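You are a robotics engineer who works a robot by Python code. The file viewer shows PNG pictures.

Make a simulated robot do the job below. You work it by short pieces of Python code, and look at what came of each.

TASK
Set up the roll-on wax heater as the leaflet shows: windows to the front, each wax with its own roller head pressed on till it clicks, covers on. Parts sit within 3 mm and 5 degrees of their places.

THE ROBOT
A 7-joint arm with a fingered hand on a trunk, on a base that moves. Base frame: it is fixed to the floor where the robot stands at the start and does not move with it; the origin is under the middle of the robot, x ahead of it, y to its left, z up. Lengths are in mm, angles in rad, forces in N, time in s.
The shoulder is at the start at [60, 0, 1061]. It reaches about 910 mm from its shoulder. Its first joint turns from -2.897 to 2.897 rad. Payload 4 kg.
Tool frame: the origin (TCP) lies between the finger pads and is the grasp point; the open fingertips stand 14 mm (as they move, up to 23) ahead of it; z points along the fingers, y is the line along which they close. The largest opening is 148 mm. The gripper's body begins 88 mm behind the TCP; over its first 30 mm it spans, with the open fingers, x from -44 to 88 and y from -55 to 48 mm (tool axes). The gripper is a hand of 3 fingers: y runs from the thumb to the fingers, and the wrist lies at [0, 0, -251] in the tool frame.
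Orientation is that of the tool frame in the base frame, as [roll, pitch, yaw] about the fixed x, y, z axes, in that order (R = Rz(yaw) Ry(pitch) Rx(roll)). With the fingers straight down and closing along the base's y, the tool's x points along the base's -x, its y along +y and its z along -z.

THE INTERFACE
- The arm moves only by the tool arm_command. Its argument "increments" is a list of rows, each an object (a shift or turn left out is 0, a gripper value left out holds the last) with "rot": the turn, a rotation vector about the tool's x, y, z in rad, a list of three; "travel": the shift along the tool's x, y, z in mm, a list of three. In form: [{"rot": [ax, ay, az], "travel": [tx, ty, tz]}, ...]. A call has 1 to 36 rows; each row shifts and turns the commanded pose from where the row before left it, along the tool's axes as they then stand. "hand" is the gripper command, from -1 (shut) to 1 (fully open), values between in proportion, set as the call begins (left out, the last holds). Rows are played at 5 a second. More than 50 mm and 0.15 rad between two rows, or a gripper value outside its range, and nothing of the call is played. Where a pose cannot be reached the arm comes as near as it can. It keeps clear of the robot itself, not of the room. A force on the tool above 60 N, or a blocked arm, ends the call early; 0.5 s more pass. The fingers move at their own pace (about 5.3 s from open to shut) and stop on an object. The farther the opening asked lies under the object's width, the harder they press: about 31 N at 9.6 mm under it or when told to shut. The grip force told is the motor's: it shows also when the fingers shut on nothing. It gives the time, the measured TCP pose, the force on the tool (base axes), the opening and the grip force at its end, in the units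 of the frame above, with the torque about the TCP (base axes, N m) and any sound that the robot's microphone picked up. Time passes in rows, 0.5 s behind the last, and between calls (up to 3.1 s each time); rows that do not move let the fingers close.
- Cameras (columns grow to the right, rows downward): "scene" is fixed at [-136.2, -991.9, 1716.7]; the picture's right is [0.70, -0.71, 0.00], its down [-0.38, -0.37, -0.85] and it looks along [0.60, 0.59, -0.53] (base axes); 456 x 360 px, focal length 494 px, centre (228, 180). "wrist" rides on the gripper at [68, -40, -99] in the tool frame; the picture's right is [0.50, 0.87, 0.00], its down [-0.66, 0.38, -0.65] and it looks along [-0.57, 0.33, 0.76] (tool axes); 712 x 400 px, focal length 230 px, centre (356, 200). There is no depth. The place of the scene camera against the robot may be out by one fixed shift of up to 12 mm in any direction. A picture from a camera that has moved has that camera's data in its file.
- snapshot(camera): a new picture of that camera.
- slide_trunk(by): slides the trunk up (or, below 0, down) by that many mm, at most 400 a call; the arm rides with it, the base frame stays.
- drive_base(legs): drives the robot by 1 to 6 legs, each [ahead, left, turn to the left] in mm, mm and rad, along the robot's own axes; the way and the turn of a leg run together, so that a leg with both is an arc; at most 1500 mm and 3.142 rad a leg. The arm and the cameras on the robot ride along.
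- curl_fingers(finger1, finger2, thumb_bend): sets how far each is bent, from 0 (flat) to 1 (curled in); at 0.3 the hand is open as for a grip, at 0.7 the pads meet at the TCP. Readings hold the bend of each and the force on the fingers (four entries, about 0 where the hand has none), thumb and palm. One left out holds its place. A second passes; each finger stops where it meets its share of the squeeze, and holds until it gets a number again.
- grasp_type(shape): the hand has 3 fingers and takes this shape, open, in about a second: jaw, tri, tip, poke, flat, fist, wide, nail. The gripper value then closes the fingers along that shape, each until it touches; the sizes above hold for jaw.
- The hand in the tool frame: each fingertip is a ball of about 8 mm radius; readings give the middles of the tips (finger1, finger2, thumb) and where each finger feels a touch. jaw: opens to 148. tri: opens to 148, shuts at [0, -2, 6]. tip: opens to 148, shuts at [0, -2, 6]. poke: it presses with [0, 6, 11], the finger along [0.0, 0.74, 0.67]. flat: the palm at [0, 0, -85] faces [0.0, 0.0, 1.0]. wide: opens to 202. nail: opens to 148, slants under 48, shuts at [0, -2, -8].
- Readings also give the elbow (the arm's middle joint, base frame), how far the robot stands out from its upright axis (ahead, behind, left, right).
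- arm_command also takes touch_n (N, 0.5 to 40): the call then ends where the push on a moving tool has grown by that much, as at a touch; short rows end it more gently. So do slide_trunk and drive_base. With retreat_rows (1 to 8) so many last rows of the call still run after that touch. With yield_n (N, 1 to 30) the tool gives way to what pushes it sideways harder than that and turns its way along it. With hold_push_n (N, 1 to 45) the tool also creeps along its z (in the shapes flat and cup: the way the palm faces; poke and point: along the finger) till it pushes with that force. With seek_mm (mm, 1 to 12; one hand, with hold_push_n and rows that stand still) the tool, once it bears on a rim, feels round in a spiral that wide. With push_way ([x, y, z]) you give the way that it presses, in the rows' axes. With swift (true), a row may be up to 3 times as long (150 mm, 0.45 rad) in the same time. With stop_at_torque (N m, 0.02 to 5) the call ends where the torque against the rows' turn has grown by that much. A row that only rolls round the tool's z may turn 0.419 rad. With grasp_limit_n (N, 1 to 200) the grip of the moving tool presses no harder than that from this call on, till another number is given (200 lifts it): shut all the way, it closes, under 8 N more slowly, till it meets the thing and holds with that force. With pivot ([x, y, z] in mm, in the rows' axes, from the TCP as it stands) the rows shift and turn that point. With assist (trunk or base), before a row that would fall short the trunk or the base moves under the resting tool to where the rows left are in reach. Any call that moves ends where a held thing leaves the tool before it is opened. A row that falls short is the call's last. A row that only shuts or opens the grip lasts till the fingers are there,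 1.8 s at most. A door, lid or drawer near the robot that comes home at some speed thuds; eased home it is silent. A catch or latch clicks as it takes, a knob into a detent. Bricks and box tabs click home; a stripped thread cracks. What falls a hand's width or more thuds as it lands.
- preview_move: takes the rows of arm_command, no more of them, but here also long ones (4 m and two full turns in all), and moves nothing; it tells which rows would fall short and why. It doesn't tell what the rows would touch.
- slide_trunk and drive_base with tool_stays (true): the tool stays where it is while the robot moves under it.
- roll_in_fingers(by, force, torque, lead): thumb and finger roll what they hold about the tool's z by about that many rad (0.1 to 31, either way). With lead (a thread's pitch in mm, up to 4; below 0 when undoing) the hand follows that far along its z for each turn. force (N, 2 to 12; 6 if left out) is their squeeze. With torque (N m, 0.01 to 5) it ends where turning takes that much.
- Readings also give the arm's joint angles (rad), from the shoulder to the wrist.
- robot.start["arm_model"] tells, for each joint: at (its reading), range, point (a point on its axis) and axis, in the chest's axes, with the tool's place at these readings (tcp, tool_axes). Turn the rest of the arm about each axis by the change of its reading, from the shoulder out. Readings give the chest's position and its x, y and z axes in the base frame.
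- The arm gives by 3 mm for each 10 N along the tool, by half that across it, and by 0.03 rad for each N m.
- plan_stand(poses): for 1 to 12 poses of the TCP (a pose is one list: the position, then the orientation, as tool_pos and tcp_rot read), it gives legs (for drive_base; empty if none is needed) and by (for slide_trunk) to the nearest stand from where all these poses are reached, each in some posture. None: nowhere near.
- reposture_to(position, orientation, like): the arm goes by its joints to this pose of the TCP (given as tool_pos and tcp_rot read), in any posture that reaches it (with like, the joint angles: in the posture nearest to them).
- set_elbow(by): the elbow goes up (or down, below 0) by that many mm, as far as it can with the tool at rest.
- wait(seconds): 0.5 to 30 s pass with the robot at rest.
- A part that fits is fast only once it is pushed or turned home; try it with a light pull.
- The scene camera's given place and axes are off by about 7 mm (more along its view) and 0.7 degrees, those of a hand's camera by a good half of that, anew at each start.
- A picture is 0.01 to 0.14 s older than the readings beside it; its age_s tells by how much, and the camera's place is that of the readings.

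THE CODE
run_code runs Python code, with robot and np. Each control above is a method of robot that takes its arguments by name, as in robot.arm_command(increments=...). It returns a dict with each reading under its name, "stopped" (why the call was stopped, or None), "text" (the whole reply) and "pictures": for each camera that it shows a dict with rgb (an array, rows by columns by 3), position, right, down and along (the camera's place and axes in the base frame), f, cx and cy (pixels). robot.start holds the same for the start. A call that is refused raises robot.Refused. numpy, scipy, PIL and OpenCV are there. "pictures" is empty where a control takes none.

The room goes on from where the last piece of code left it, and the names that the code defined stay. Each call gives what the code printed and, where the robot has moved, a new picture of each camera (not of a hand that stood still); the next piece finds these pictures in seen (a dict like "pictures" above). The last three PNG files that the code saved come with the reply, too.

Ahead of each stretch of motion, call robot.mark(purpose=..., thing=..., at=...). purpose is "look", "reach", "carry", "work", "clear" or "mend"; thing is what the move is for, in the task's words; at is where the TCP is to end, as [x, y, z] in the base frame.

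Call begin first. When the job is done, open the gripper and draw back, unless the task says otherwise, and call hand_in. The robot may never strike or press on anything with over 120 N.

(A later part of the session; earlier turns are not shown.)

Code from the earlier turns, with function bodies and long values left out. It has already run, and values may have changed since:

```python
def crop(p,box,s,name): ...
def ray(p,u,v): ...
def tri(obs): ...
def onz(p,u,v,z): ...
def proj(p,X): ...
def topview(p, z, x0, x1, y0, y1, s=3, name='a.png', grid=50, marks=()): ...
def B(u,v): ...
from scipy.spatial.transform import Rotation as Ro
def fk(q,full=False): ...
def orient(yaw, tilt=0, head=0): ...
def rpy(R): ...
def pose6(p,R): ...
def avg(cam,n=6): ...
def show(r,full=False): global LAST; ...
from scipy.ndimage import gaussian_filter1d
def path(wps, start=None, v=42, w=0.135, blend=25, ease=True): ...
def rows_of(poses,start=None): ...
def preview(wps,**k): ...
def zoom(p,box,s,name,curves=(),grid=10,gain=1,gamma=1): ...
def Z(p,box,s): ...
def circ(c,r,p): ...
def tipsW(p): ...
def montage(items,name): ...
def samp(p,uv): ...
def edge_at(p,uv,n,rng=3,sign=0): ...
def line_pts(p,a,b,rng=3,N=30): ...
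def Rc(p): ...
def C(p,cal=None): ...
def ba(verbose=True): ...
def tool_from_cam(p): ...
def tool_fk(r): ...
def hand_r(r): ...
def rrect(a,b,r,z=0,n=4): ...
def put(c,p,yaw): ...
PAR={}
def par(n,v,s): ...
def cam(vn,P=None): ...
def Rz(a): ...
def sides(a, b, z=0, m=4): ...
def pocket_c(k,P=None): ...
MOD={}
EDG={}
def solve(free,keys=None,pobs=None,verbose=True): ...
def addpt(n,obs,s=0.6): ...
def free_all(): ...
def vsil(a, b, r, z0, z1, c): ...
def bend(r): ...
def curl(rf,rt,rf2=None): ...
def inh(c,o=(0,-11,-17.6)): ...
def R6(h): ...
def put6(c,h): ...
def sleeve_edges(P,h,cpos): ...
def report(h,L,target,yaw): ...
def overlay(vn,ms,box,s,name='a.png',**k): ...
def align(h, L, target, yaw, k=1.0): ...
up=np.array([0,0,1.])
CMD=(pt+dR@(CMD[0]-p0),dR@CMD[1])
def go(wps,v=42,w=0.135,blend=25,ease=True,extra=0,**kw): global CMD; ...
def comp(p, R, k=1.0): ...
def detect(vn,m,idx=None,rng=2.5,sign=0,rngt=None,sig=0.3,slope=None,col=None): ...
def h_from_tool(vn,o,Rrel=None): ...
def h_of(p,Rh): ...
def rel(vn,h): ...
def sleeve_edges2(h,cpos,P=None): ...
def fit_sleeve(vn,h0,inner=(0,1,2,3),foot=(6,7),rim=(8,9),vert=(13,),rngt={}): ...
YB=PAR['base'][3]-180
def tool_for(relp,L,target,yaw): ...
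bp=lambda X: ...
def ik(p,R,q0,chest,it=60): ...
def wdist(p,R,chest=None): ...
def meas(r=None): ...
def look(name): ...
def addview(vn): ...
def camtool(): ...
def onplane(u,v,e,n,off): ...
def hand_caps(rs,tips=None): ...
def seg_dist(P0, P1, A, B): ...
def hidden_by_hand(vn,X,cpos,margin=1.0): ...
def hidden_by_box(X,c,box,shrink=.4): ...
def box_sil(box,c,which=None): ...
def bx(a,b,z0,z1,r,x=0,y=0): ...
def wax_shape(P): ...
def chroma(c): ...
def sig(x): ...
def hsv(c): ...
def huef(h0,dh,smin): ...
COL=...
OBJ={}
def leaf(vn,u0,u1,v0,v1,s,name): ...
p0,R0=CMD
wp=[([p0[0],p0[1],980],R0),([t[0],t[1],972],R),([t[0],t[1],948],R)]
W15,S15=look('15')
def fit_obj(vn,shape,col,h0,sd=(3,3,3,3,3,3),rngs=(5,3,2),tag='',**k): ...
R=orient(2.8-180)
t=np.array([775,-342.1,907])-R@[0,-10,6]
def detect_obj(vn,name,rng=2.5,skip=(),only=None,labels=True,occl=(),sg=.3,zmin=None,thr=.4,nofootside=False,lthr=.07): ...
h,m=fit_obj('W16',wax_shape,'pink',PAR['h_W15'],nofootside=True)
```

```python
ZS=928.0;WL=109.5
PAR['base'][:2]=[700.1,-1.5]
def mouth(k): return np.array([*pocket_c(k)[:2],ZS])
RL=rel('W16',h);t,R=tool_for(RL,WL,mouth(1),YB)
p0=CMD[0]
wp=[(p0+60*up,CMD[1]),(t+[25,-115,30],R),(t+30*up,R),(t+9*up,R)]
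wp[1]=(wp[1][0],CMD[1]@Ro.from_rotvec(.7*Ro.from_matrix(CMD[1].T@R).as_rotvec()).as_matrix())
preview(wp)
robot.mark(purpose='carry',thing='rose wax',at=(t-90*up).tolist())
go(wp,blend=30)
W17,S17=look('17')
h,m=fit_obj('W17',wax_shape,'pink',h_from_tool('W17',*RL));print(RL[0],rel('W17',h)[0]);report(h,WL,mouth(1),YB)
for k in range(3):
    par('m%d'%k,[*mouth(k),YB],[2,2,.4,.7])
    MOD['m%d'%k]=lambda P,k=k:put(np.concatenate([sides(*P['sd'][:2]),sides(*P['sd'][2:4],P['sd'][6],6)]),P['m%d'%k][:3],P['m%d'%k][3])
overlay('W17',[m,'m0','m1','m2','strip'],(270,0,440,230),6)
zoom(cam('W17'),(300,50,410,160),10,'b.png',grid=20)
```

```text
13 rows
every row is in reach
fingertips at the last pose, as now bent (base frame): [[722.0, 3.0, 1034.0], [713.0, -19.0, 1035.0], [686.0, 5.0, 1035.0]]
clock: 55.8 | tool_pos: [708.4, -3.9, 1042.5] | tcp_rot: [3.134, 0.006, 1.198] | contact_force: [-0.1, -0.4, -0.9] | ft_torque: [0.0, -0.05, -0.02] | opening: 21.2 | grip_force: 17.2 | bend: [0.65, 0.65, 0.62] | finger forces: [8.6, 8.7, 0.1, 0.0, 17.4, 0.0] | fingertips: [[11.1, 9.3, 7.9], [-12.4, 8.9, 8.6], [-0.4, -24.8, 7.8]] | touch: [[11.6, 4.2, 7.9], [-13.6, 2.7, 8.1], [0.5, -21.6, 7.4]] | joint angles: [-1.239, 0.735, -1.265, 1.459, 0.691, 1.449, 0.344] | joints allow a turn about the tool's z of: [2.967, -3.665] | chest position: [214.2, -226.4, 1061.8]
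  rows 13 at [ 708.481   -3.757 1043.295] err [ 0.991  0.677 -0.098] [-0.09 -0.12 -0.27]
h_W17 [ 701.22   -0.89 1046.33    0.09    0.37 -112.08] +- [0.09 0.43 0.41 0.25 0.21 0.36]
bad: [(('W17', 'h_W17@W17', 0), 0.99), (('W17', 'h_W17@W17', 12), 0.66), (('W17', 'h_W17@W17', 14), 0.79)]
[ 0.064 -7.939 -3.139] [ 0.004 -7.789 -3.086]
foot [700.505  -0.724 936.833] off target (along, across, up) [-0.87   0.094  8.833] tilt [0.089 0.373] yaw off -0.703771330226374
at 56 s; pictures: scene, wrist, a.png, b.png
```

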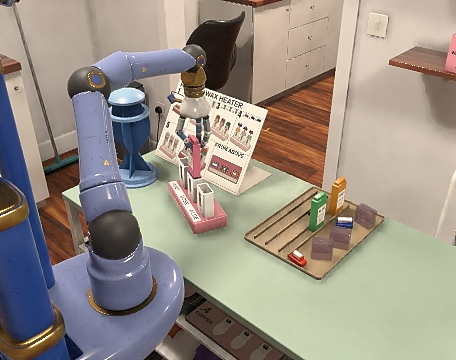

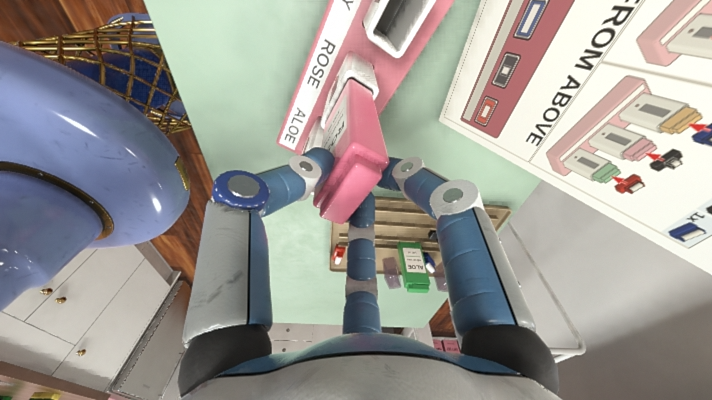

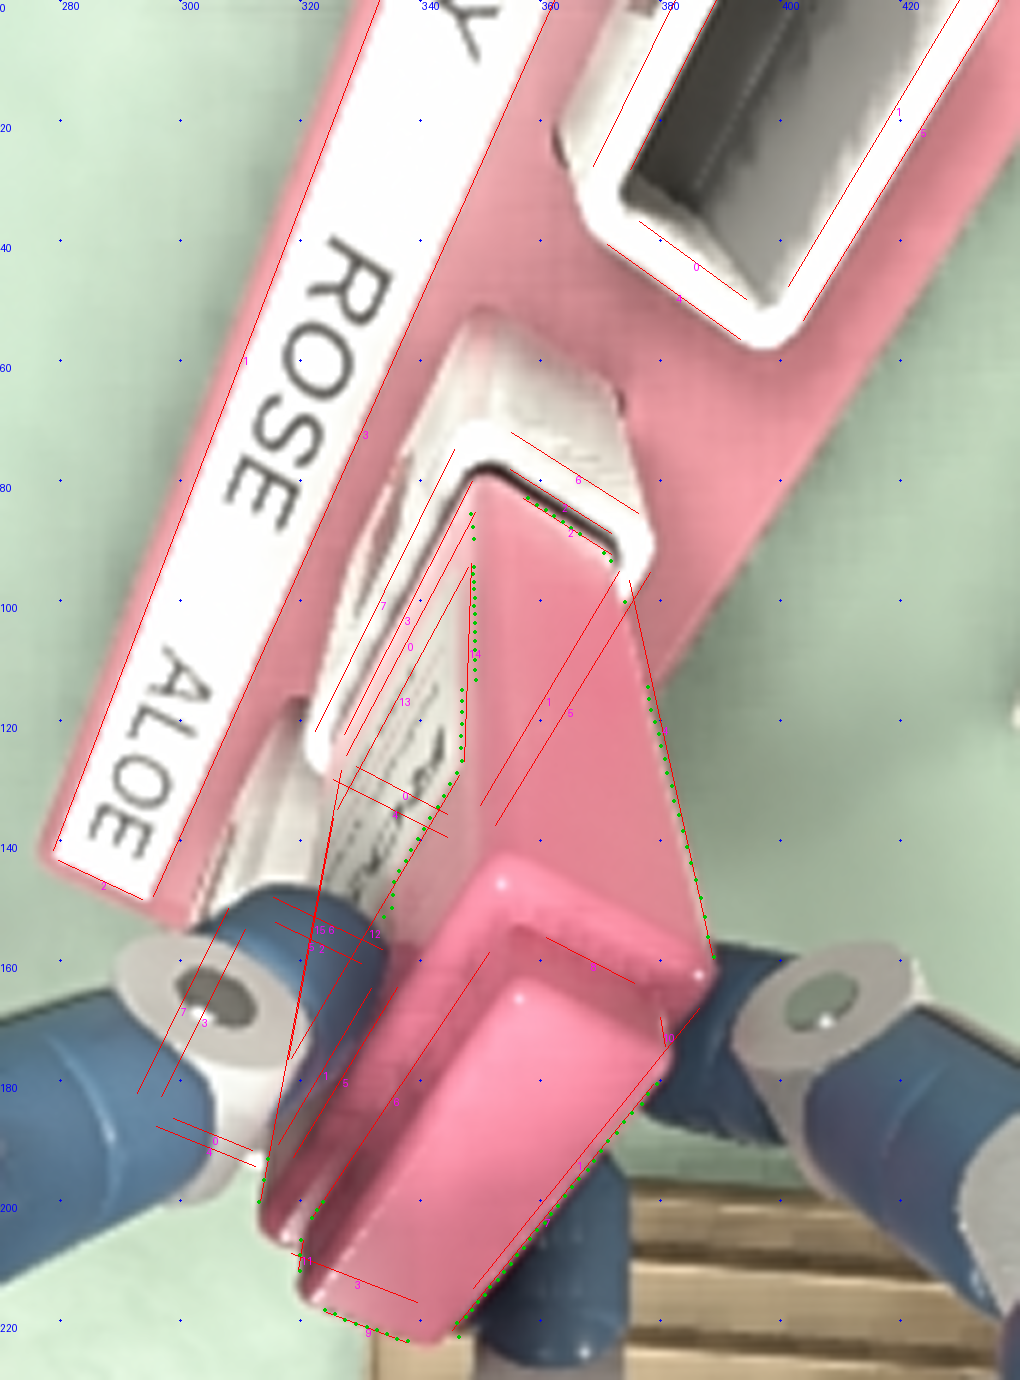

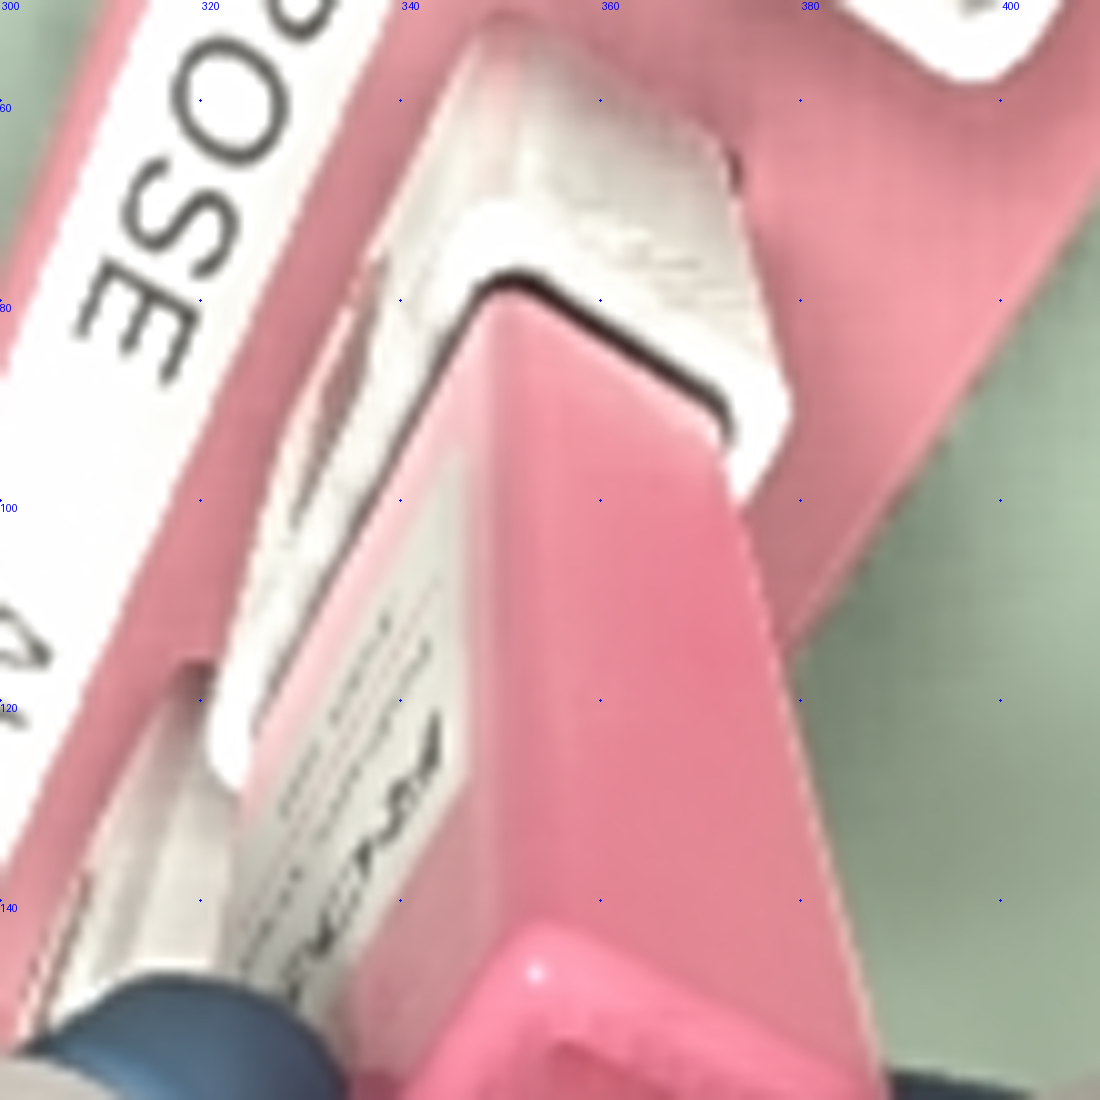

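```python
def detect_line(vn,m,i,cen3,rng=2.5,sign=0,tr=(0,1),sg=.3,slope=None,col=None,o0=0):
    c=cam(vn);S=MOD[m](PAR);A,B=proj(c,S[i]);L=np.linalg.norm(B-A);d=(B-A)/L;n=np.array([-d[1],d[0]])
    if n@((A+B)/2-proj(c,cen3))<0:n=-n
    A,B=A+tr[0]*(B-A),A+tr[1]*(B-A);L*=tr[1]-tr[0]
    N=int(np.clip(L,5,40));uv=A+np.linspace(0,1,N)[:,None]*(B-A);tt=np.linspace(-1,1,N)
    sm=min(rng,max(.5,L*0.04)) if slope is None else slope
    off=o0+np.arange(-rng,rng+.01,.125);sl=np.arange(-sm,sm+.01,.125)
    Pq=uv[None,None]+(off[:,None,None]+sl[None,:,None]*tt[None,None])[...,None]*n
    G=samp(c,Pq+.7*n)-samp(c,Pq-.7*n)
    g=np.clip(G@np.array(col,float),0,None) if col is not None else np.linalg.norm(G,axis=-1) if sign==0 else np.clip(G.sum(-1)*sign,0,None)
    g=gaussian_filter1d((g**.6).mean(-1),1.5,axis=0,mode='nearest');k,j=np.unravel_index(g.argmax(),g.shape)
    if k in(0,len(off)-1): EDG.pop((vn,m,i),None);print('miss',m,i);return
    EDG[(vn,m,i)]=(Pq[k,j][[N//8,N-1-N//8]],sg)
def refit_foot(vn,m,L,rng=3,sign=-1):
    n=m.split('@')[0]
    for rg in (rng,1.5):
        h=PAR[n];S=MOD[m](PAR);f=put6(np.array([0,0,-L]),h)
        for i in range(len(S)):
            if (S[i,:,2]<f[2]+6.5).all(): detect_line(vn,m,i,f,rg,sign,sg=.15)
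        solve([n],[q for q in EDG if q[1]==m],[],verbose=rg<2)
    return PAR[n]
def fit_mouth(vn,k,inner=(2,3),outer={}):
    m='m%d'%k
    for q in [q for q in EDG if q[1]==m]:EDG.pop(q)
    for i in inner: detect_line(vn,m,i,PAR[m][:3],3,1)
    for i,tr in outer.items(): detect_line(vn,m,i,PAR[m][:3],3,-1,tr=tr,slope=0)
    solve([m],[q for q in EDG if q[1]==m],[]);return PAR[m]
EDG.pop(('W17',m,14));h=refit_foot('W17',m,WL)
M=fit_mouth('W17',1,outer={5:(.88,1.0)});report(h,WL,M[:3],M[3])
overlay('W17',[m,'m1'],(300,50,410,230),8)
```

```text
miss h_W17@W17 0
h_W17 [ 701.37   -0.8  1046.4     0.77    1.66 -112.25] +- [0.09 0.37 0.35 0.17 0.07 0.23]
bad: []
m1 [ 698.47   -0.9   928.19 -112.65] +- [0.2  0.21 0.4  0.45]
bad: []
foot [698.203   0.677 936.952] off target (along, across, up) [-1.351 -0.853  8.766] tilt [0.773 1.657] yaw off 0.3988363508970707
at 56 s; pictures: a.png
```

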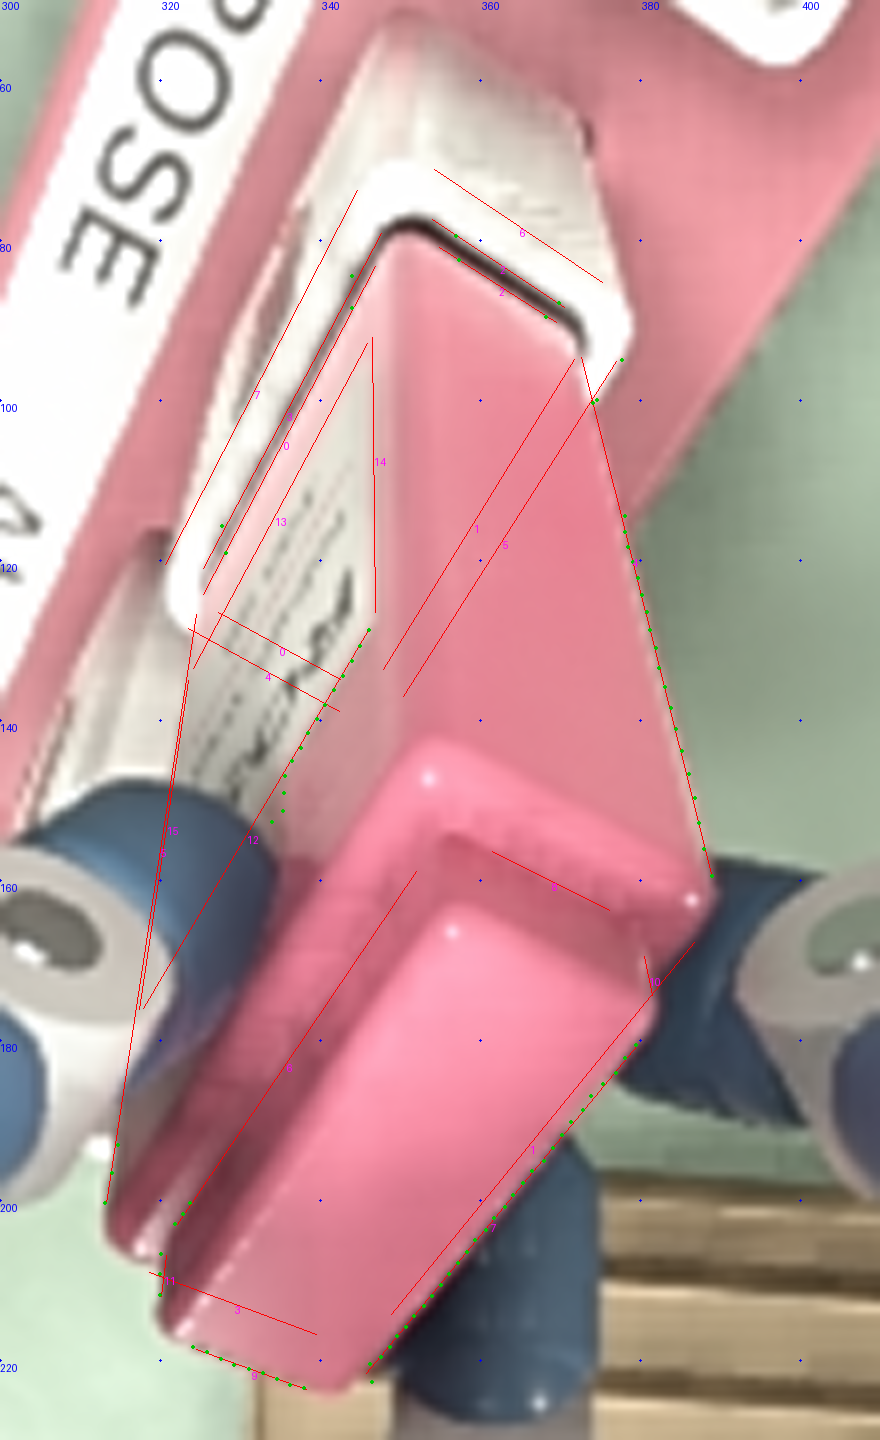

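```python
p,R=align(h,WL,M[:3]+Rz(YB)@[.1,.2,0],-111.9,0.9)
print(p-CMD[0])
go([(p+4*up,R),(p-90.5*up,R)],v=5,blend=0,ease=False,touch_n=5,extra=2)
print('depth',p[2]-CMD[0][2])
W18,S18=look('18')
h18,m=fit_obj('W18',wax_shape,'pink',h_from_tool('W18',*rel('W17',h)),sd=(2,2,2,.5,.5,1),zmin=930,labels=False)
overlay('W18',[m,'m1'],(260,50,440,260),5)
```

```text
[-2.337 -0.413 -8.506]
clock: 60.6 | tool_pos: [706.1, -4.6, 947.6] | tcp_rot: [3.114, 0.009, 1.205] | contact_force: [-1.5, 1.3, -1.7] | ft_torque: [0.05, 0.04, -0.03] | opening: 22.4 | grip_force: 11.7 | bend: [0.66, 0.66, 0.6] | finger forces: [5.6, 5.5, 0.0, 0.0, 11.9, 0.0] | fingertips: [[14.2, 9.8, 5.1], [-12.5, 10.8, 5.2], [-0.4, -24.5, 6.5]] | touch: [[14.4, 4.0, 4.5], [-12.6, 3.9, 5.1], [0.5, -20.4, 6.1]] | joint angles: [-1.255, 0.815, -1.182, 1.655, 0.78, 1.208, 0.265] | joints allow a turn about the tool's z of: [2.967, -4.538] | chest position: [214.5, -224.5, 1061.0] | stopped in row 21: the force on the tool changed by as much as was asked; the commanded pose now lies on the row's line, as far along as the tool got
  rows 22 at [705.879  -4.952 947.233] err [ 0.726 -0.105  0.   ] [ 0.02  0.31 -0.14]
depth 87.6537872115905
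h_W18 [ 698.93   -1.53  952.43    0.21    0.44 -111.74] +- [0.15 0.54 0.56 0.48 0.46 0.56]
bad: []
at 61 s; pictures: scene, wrist, a.png
```

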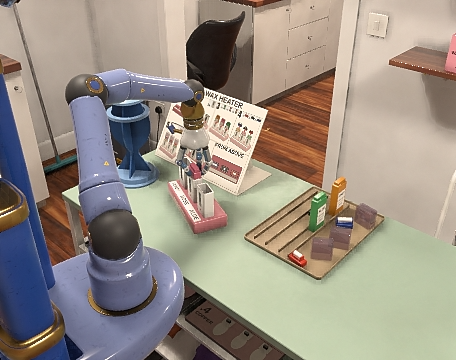

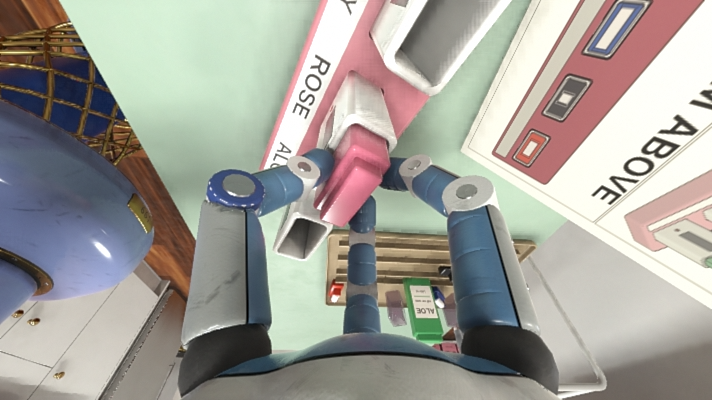

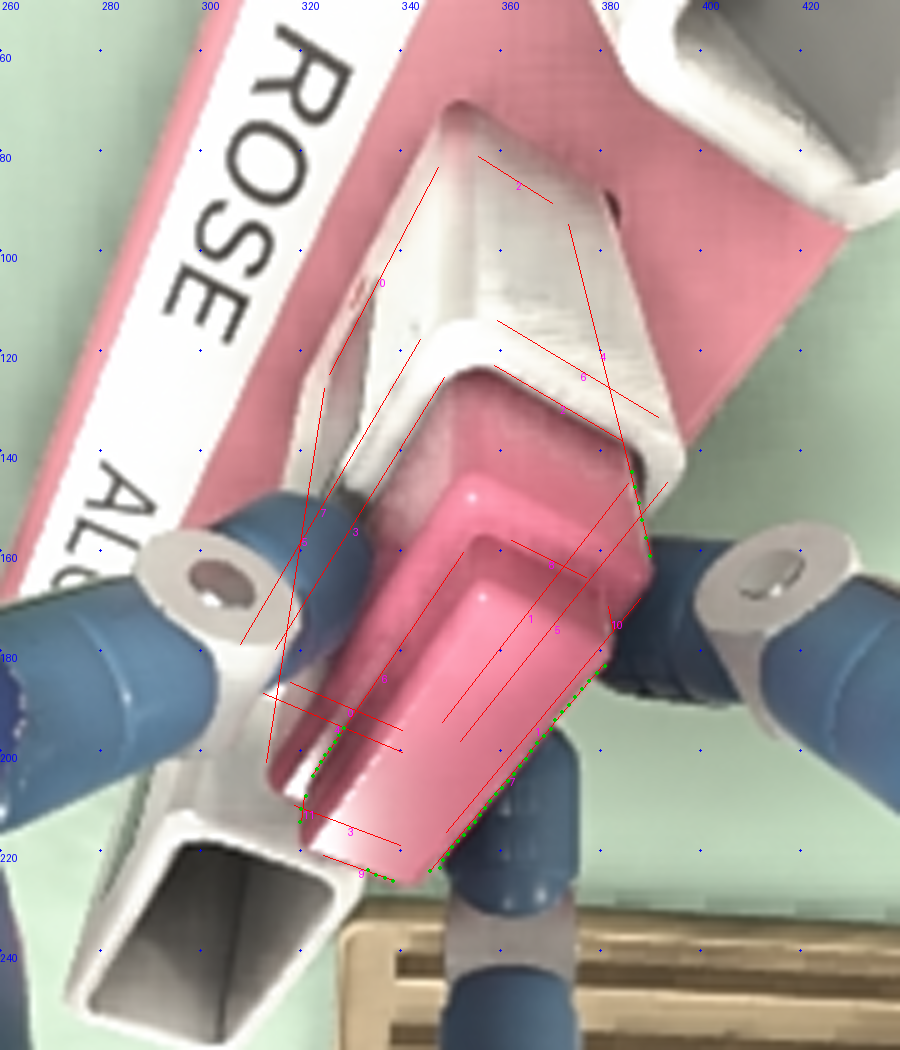

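```python
go([(CMD[0]-2.4*up,CMD[1])],v=3,ease=False)
p0,R0=CMD
robot.mark(purpose='clear',thing='rose wax',at=[p0[0],p0[1],1000])
curl(34,43)
W19,S19=look('19')
h19,m=fit_obj('W19',wax_shape,'pink',h18-[0,0,2,0,0,0],sd=(2,2,2,.5,.5,1),zmin=930,labels=False)
fit_mouth('W19',0,inner=(0,1,2,3))
R=orient(2.7-180);t=np.array([*PAR['wgreen'][:2],907])-R@[0,-9,6]
wp=[([p0[0],p0[1],1003],R0),([t[0],t[1],975],R),([t[0],t[1],948],R)]
preview(wp+[(t,R)])
robot.mark(purpose='reach',thing='aloe wax',at=t.tolist())
go(wp,blend=20)
W20,S20=look('20')
h,m=fit_obj('W20',wax_shape,'green',[*PAR['wgreen'][:2],916.8,0,0,2.8-180],sd=(3,3,1,.1,.1,1),nofootside=True);print(PAR['wgreen'])
overlay('W20',[m],(220,20,500,260),4)
```

```text
clock: 61.3 | tool_pos: [705.7, -4.6, 945.6] | tcp_rot: [3.115, 0.008, 1.206] | contact_force: [1.1, 0.9, 2.4] | ft_torque: [0.03, -0.01, -0.03] | opening: 23.2 | grip_force: 7.1 | bend: [0.65, 0.65, 0.61] | finger forces: [5.4, 4.0, 0.0, 0.0, 5.2, 0.1] | fingertips: [[13.5, 9.1, 7.1], [-12.8, 9.0, 7.3], [0.0, -26.5, 6.5]] | touch: [[12.6, 4.0, 10.2], [-12.9, 4.6, 9.3], [-0.1, -21.0, 7.2]] | joint angles: [-1.253, 0.817, -1.178, 1.656, 0.782, 1.203, 0.265] | joints allow a turn about the tool's z of: [2.967, -4.538] | chest position: [214.6, -224.5, 1061.1]
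  rows 1 at [705.146  -5.011 945.544] err [-0.007 -0.164  0.711] [ 0.08  0.33 -0.13]
clock: 62.4 | tool_pos: [705.5, -4.7, 945.2] | tcp_rot: [3.115, 0.008, 1.206] | contact_force: [0.4, -0.4, -0.3] | mean force: [0.43, 0.05, 0.99] | ft_torque: [0.0, 0.0, 0.0] | opening: 54.3 | grip_force: 0.1 | bend: [0.55, 0.55, 0.51] | finger forces: [0.1, 0.0, 0.0, 0.0, 0.0, 0.0] | fingertips: [[30.9, 17.3, 5.7], [-30.0, 17.4, 5.6], [0.4, -43.6, 5.4]] | joint angles: [-1.253, 0.819, -1.178, 1.656, 0.782, 1.203, 0.265] | chest position: [214.5, -224.6, 1061.0]
h_W19 [ 699.06   -1.41  948.23    0.24    0.45 -111.26] +- [0.12 0.51 0.53 0.48 0.46 0.44]
bad: []
m0 [ 668.88  -80.47  928.53 -111.63] +- [0.2  0.49 0.35 0.46]
bad: [(('W19', 'm0', 1), 0.74), (('W19', 'm0', 3), 0.61)]
14 rows
every row is in reach
fingertips at the last pose, as now bent (base frame): [[917.0, -362.0, 905.0], [855.0, -365.0, 905.0], [883.0, -302.0, 905.0]]
clock: 65.4 | tool_pos: [885.7, -345.7, 947.0] | tcp_rot: [-3.137, 0.004, 0.04] | contact_force: [0.6, 0.5, 0.0] | ft_torque: [0.04, 0.02, -0.04] | opening: 53.6 | grip_force: 0.0 | bend: [0.55, 0.55, 0.51] | finger forces: [0.0, 0.1, 0.0, 0.1, 0.0, 0.0] | fingertips: [[30.9, 17.3, 5.7], [-30.0, 17.4, 5.6], [0.0, -42.7, 5.8]] | joint angles: [-0.155, 1.171, -1.127, 0.778, 0.984, 1.574, 0.995] | joints allow a turn about the tool's z of: [1.92, -4.189] | chest position: [214.6, -224.7, 1061.1]
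  rows 13 at [ 885.711 -346.407  946.602] err [ 1.269 -0.872 -1.398] [ 0.26  0.25 -0.25]
h_W20 [ 884.15 -337.98  916.37   -0.03   -0.01 -178.38] +- [0.41 0.27 0.62 0.09 0.1  0.41]
bad: [(('W20', 'h_W20@W20', 10), 0.89)]
[ 884.018 -336.545    2.596]
at 65 s; pictures: scene, wrist, a.png
```

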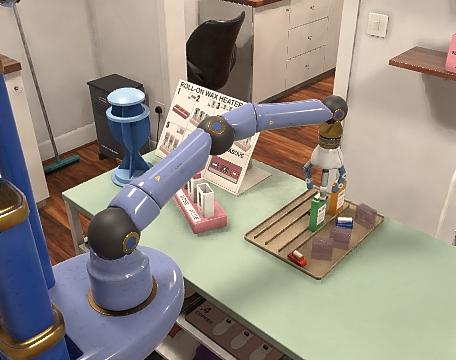

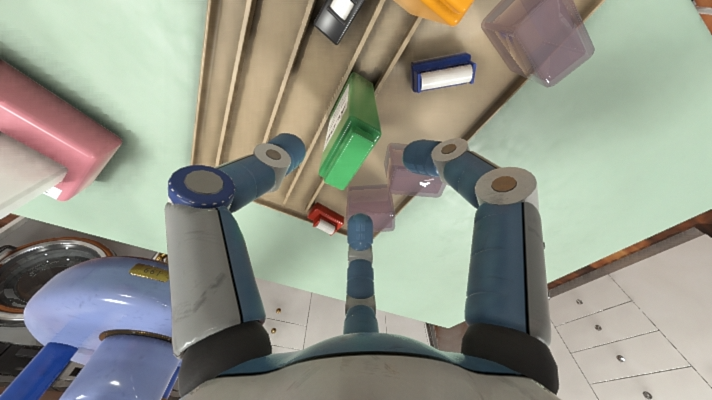

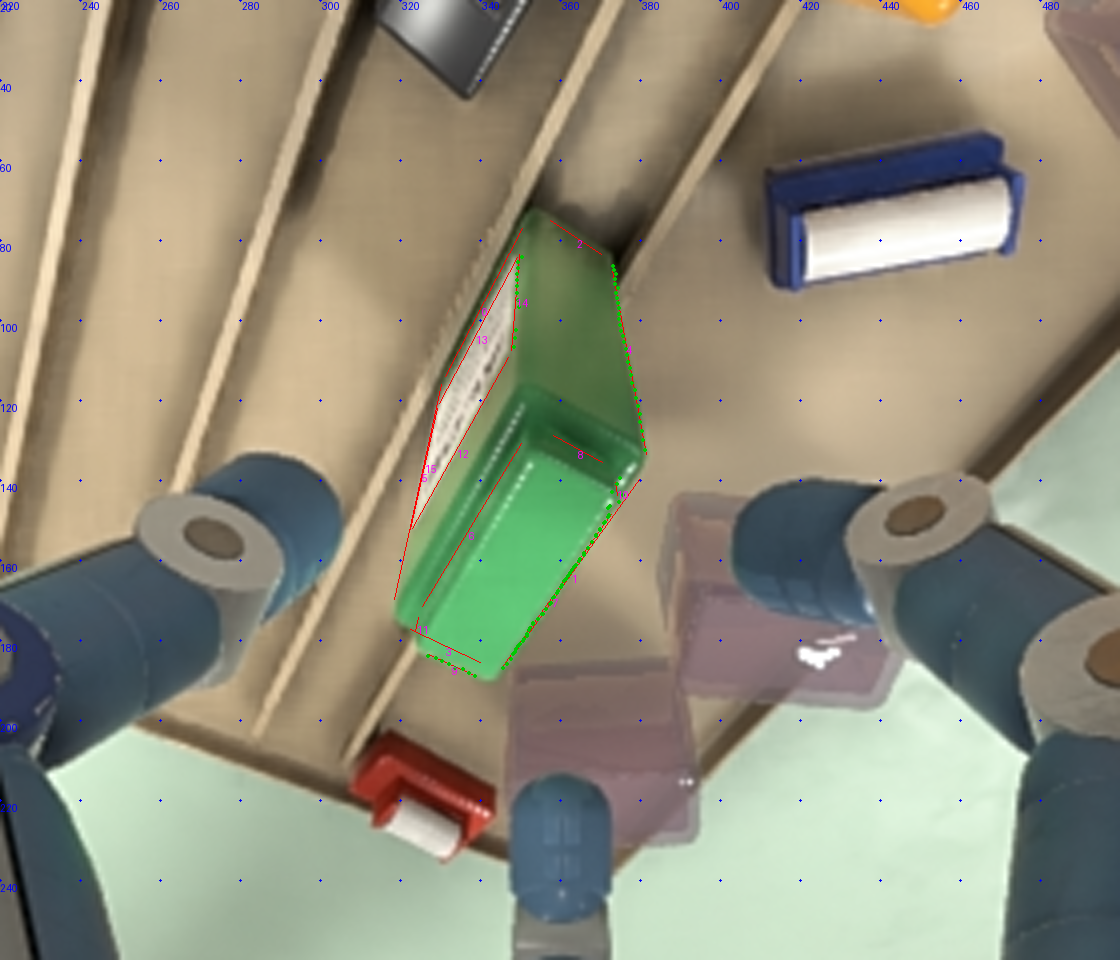

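```python
COL['green']=huef(118,48,.25)
R=orient(2.5-180);t=np.array([884.2,-337.6,907])-R@[0,-8.8,6]
go([comp(t,R,.7)],v=20)
curl(14,22)
W21,S21=look('21')
h,m=fit_obj('W21',wax_shape,'green',h,nofootside=True);print(put6(np.array([0,0,-109.5]),h))
overlay('W21',[m],(260,50,440,260),5)
```

```text
clock: 66.6 | tool_pos: [885.0, -346.1, 912.2] | tcp_rot: [-3.137, 0.002, 0.042] | contact_force: [0.3, -1.1, -0.2] | ft_torque: [0.01, 0.01, -0.03] | opening: 53.6 | grip_force: 0.0 | bend: [0.55, 0.55, 0.51] | finger forces: [0.0, 0.0, 0.0, 0.0, 0.0, 0.0] | fingertips: [[30.9, 17.3, 5.7], [-30.0, 17.4, 5.6], [0.0, -42.7, 5.8]] | joint angles: [-0.19, 1.211, -1.143, 0.862, 1.025, 1.51, 0.953] | joints allow a turn about the tool's z of: [2.094, -4.189] | chest position: [214.6, -224.6, 1060.7]
  rows 4 at [ 884.62  -346.416  912.358] err [ 0.924 -0.635 -1.62 ] [ 0.44  0.33 -0.25]
clock: 67.9 | tool_pos: [885.0, -346.0, 912.3] | tcp_rot: [-3.137, 0.002, 0.042] | contact_force: [0.1, -0.2, -0.7] | mean force: [0.11, 0.13, 0.02] | ft_torque: [0.07, -0.02, -0.01] | opening: 20.9 | grip_force: 16.0 | bend: [0.68, 0.68, 0.61] | finger forces: [7.3, 8.5, 0.0, 0.0, 16.2, 0.0] | fingertips: [[10.1, 7.6, 5.1], [-8.9, 7.6, 4.4], [0.0, -27.3, 7.2]] | touch: [[9.4, 2.8, 6.1], [-8.6, 1.6, 5.0], [-0.2, -22.1, 7.0]] | joint angles: [-0.19, 1.211, -1.143, 0.862, 1.025, 1.51, 0.951] | chest position: [214.6, -224.7, 1060.7]
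h_W21 [ 885.24 -336.97  916.96   -0.75   -0.48 -175.82] +- [0.42 0.21 0.42 0.15 0.23 0.3 ]
bad: [(('W21', 'h_W21@W21', 5), 1.05)]
[ 886.158 -338.41   807.476]
at 68 s; pictures: scene, wrist, a.png
```

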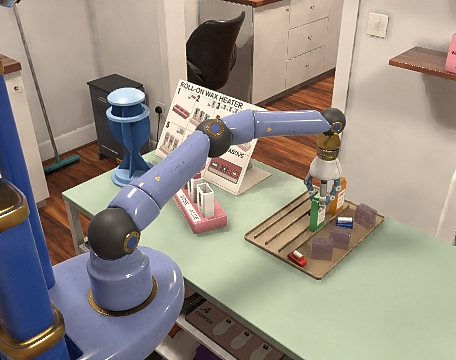

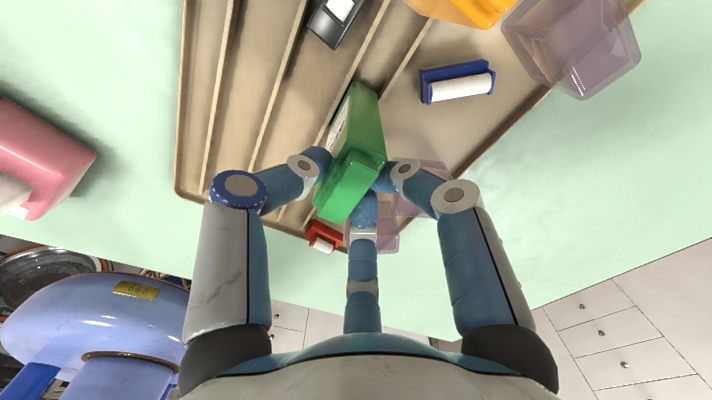

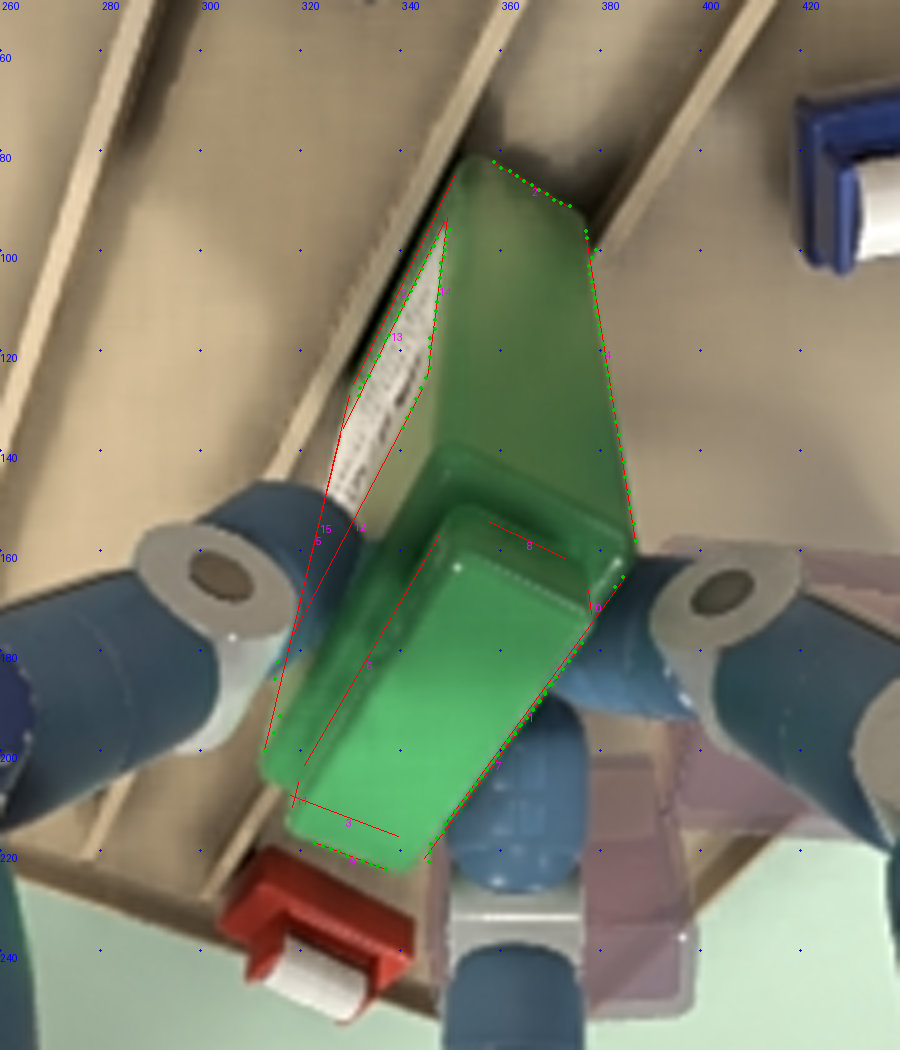

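```python
def mid(Ra,Rb,k): return Ra@Ro.from_rotvec(k*Ro.from_matrix(Ra.T@Rb).as_rotvec()).as_matrix()
M=PAR['m0'].copy();M[2]=ZS
RL=rel('W21',h);t,R=tool_for(RL,WL,M[:3],YB)
p0=CMD[0]
wp=[(p0+[-8,0,50],CMD[1]),(t+[40,-65,25],mid(CMD[1],R,.8)),(t+25*up,R),(t+10*up,R)]
preview(wp)
robot.mark(purpose='carry',thing='aloe wax',at=(t-90*up).tolist())
go(wp,blend=30)
W22,S22=look('22')
h,m=fit_obj('W22',wax_shape,'green',h_from_tool('W22',*RL));print(RL[0],rel('W22',h)[0]);report(h,WL,M[:3],YB)
h=refit_foot('W22',m,WL,2);M=fit_mouth('W22',0,outer={5:(.88,1.0)});report(h,WL,M[:3],M[3])
overlay('W22',[m,'m0'],(300,50,410,230),8)
zoom(cam('W22'),(300,50,410,160),8,'b.png',grid=20)
```

```text
12 rows
every row is in reach
fingertips at the last pose, as now bent (base frame): [[689.0, -79.0, 1036.0], [682.0, -97.0, 1037.0], [653.0, -75.0, 1036.0]]
clock: 70.8 | tool_pos: [678.7, -84.5, 1043.8] | tcp_rot: [-3.12, 0.007, 1.164] | contact_force: [-0.6, -0.4, -1.2] | ft_torque: [0.01, 0.02, -0.03] | opening: 20.9 | grip_force: 15.8 | bend: [0.68, 0.69, 0.61] | finger forces: [7.2, 8.8, 0.1, 0.0, 16.2, 0.0] | fingertips: [[9.9, 8.2, 5.2], [-8.9, 7.6, 4.4], [0.0, -27.3, 7.2]] | touch: [[10.0, 2.2, 5.0], [-9.2, 2.6, 6.0], [0.6, -21.8, 6.9]] | joint angles: [-1.293, 0.604, -1.375, 1.698, 0.606, 1.377, 0.218] | joints allow a turn about the tool's z of: [3.142, -3.665] | chest position: [214.6, -224.7, 1061.0]
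  rows 12 at [ 678.516  -85.295 1043.542] err [ 1.526 -0.24   0.643] [ 0.22  0.12 -0.21]
h_W22 [ 670.28  -81.7  1046.83    0.14   -1.22 -113.64] +- [0.15 0.55 0.61 0.49 0.18 0.37]
bad: [(('W22', 'h_W22@W22', 14), 1.32)]
[ 0.99  -9.344 -4.437] [ 0.015 -9.054 -3.093]
foot [672.607 -81.428 937.359] off target (along, across, up) [-0.464  3.82   9.359] tilt [ 0.145 -1.217] yaw off -2.2700550049475936
h_W22 [ 670.14  -81.39 1047.41   -0.09   -1.72 -112.65] +- [0.15 0.48 0.56 0.23 0.1  0.24]
bad: [(('W22', 'h_W22@W22', 13), 0.95), (('W22', 'h_W22@W22', 14), 1.53)]
m0 [ 669.86  -81.49  928.08 -111.15] +- [0.17 0.22 0.39 0.41]
bad: []
foot [673.428 -81.567 937.963] off target (along, across, up) [-1.213  3.354  9.883] tilt [-0.095 -1.723] yaw off -1.498644983222178
at 71 s; pictures: scene, wrist, a.png, b.png
```

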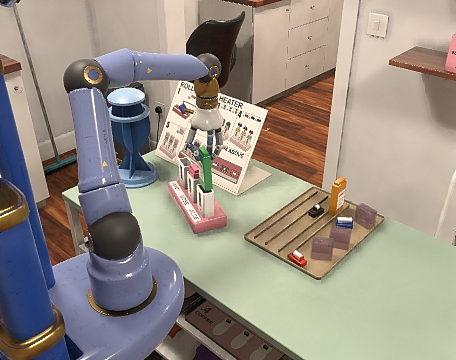

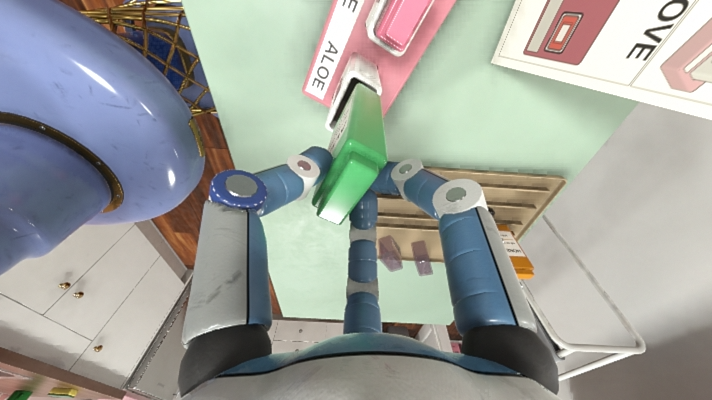

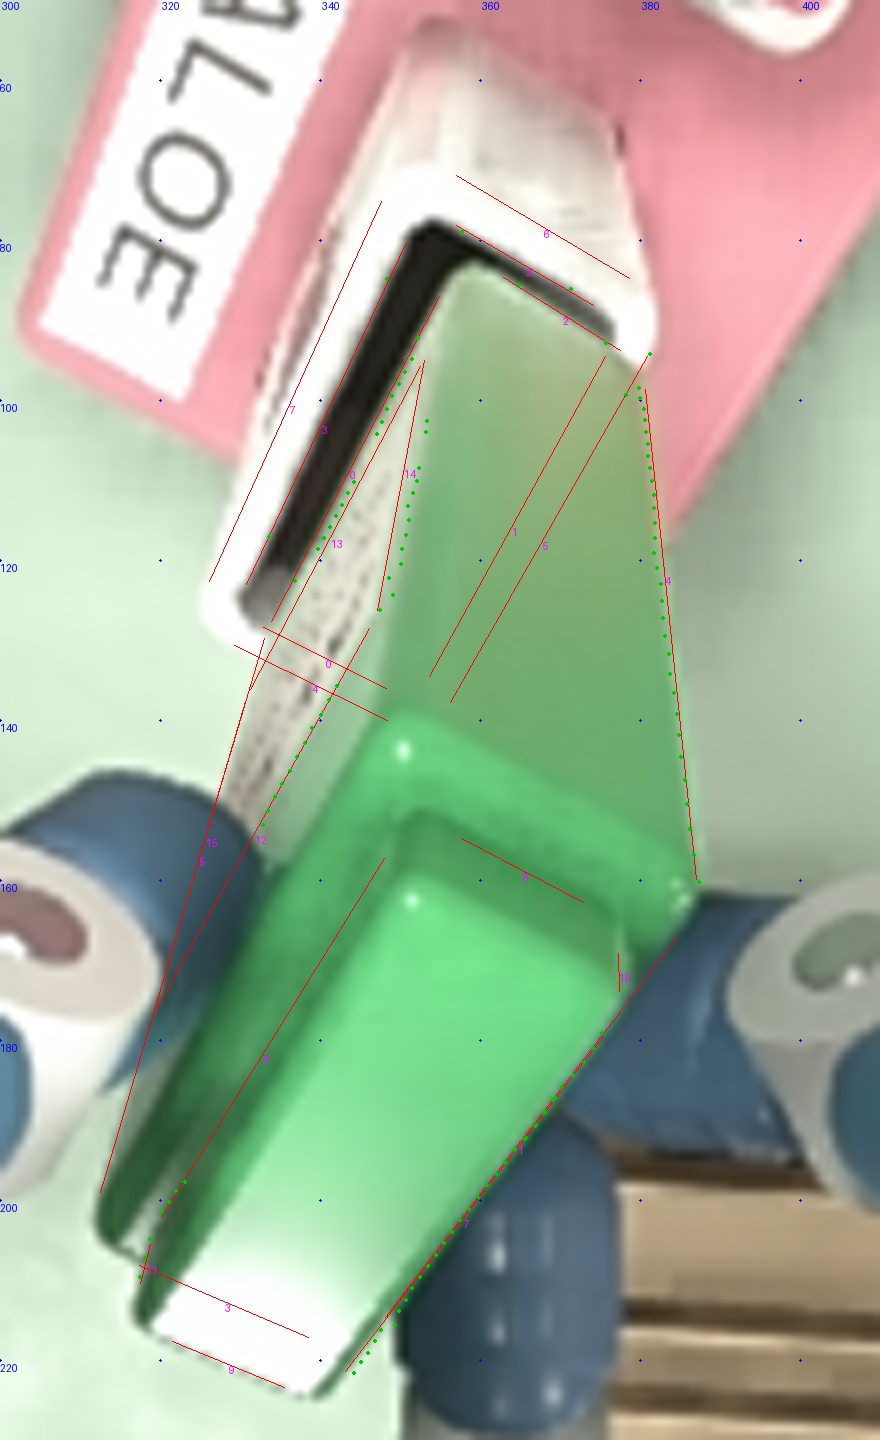

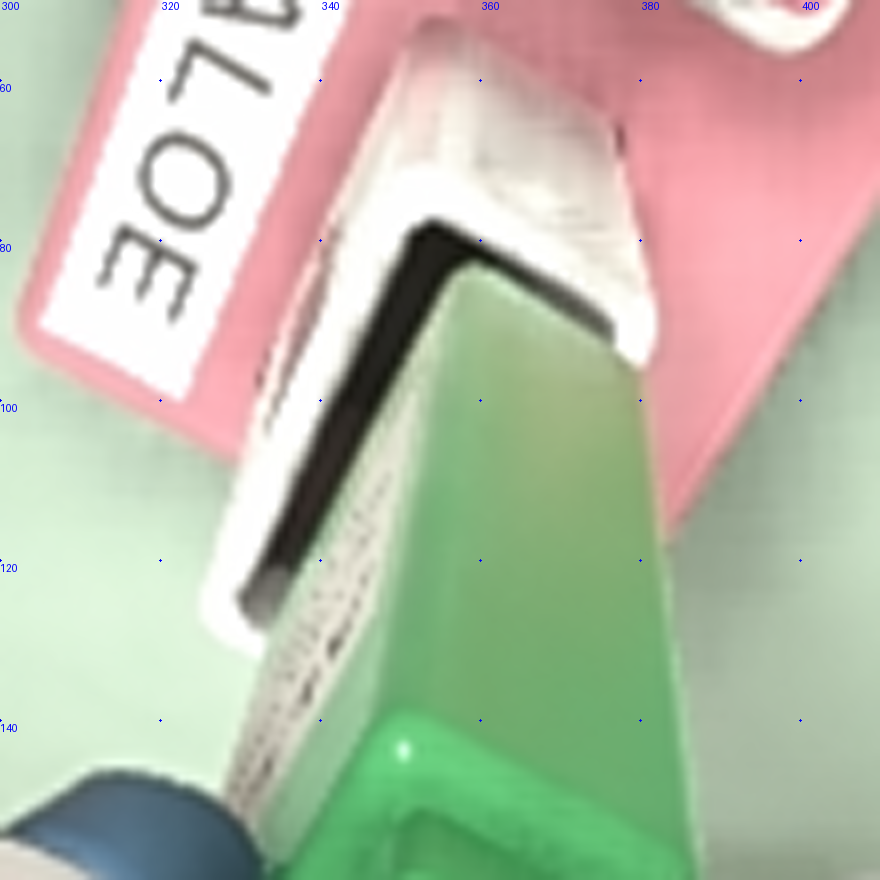

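```python
p,R=align(h,WL,M[:3],-111.4,1)
print(p-CMD[0])
go([(p+6*up,R),(p-89*up,R)],v=5,blend=0,ease=False,touch_n=6,extra=2)
print('depth',p[2]-CMD[0][2])
W23,S23=look('23')
```

```text
[ -0.335   0.053 -10.044]
clock: 75.6 | tool_pos: [678.6, -85.5, 947.7] | tcp_rot: [-3.091, 0.015, 1.189] | contact_force: [1.0, 1.5, 1.2] | ft_torque: [0.03, -0.06, 0.05] | opening: 24.1 | grip_force: 16.1 | bend: [0.63, 0.62, 0.61] | finger forces: [10.4, 7.3, 0.1, 0.0, 14.8, 0.0] | fingertips: [[18.1, 8.0, 7.9], [-20.1, 7.5, 8.7], [0.0, -27.3, 7.2]] | touch: [[18.0, 3.1, 11.5], [-20.0, 1.6, 9.3], [0.5, -22.0, 6.6]] | joint angles: [-1.196, 0.712, -1.216, 1.831, 0.724, 1.197, 0.106] | joints allow a turn about the tool's z of: [3.316, -3.665] | chest position: [214.6, -224.6, 1060.9] | stopped in row 21: the force on the tool changed by as much as was asked; the commanded pose now lies on the row's line, as far along as the tool got
  rows 22 at [677.909 -84.805 948.334] err [1.254 0.198 0.   ] [ 0.25  0.14 -0.07]
depth 84.52152566569566
at 76 s; pictures: scene, wrist
```

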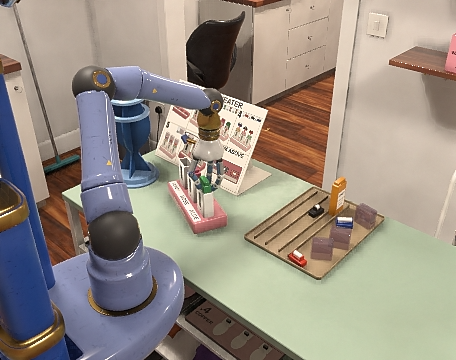

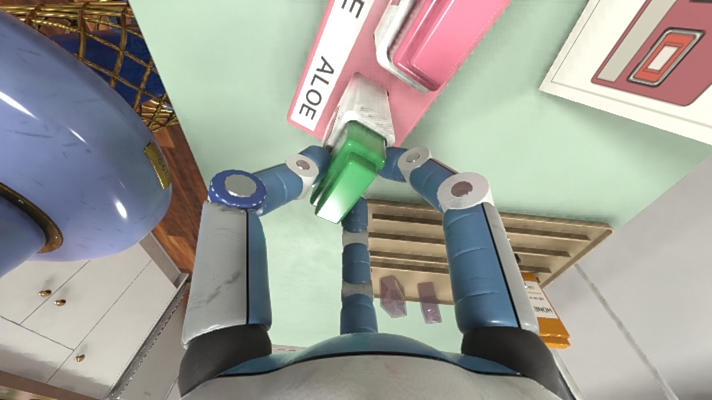

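```python
p0,R0=CMD
robot.mark(purpose='clear',thing='aloe wax',at=[p0[0],p0[1],1000])
curl(34,44)
W24,S24=look('24')
h24,m=fit_obj('W24',wax_shape,'green',[*M[:2],948.2,0,0,YB],sd=(2,2,2,.5,.5,1),zmin=930,labels=False)
overlay('W24',[m,'m0'],(260,50,440,260),4,'b.png')
R=orient(2.8-180,22,2.8);t=np.array([*PAR['worange'][:2],905.5])-R@[0,-9.5,6]
wp=[([p0[0],p0[1],1003],R0),([t[0]-14,t[1],975],R),([t[0]-5,t[1],952],R)]
print([wdist(*w) for w in wp+[(t,R)]])
preview(wp+[(t,R)])
```

```text
clock: 76.7 | tool_pos: [678.2, -85.5, 947.7] | tcp_rot: [-3.089, 0.019, 1.188] | contact_force: [0.0, -0.9, 0.4] | mean force: [0.37, 0.2, 0.15] | ft_torque: [0.01, 0.02, 0.03] | opening: 55.0 | grip_force: 0.2 | bend: [0.55, 0.55, 0.5] | finger forces: [0.0, 0.0, 0.0, 0.0, 0.0, 0.0] | fingertips: [[31.5, 17.0, 6.4], [-31.1, 17.2, 6.2], [0.2, -46.0, 5.9]] | joint angles: [-1.196, 0.712, -1.216, 1.829, 0.723, 1.199, 0.108] | chest position: [214.5, -224.6, 1060.9]
h_W24 [ 668.25  -81.08  947.61    0.07    0.25 -111.58] +- [0.14 0.61 0.84 0.48 0.44 0.44]
bad: []
[np.float64(478.52999301930663), np.float64(638.3019148492691), np.float64(642.06943481056), np.float64(640.3118604115547)]
14 rows
every row is in reach
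fingertips at the last pose, as now bent (base frame): [[1024.0, -357.0, 915.0], [967.0, -360.0, 892.0], [993.0, -296.0, 903.0]]
at 77 s; pictures: scene, wrist, b.png
```

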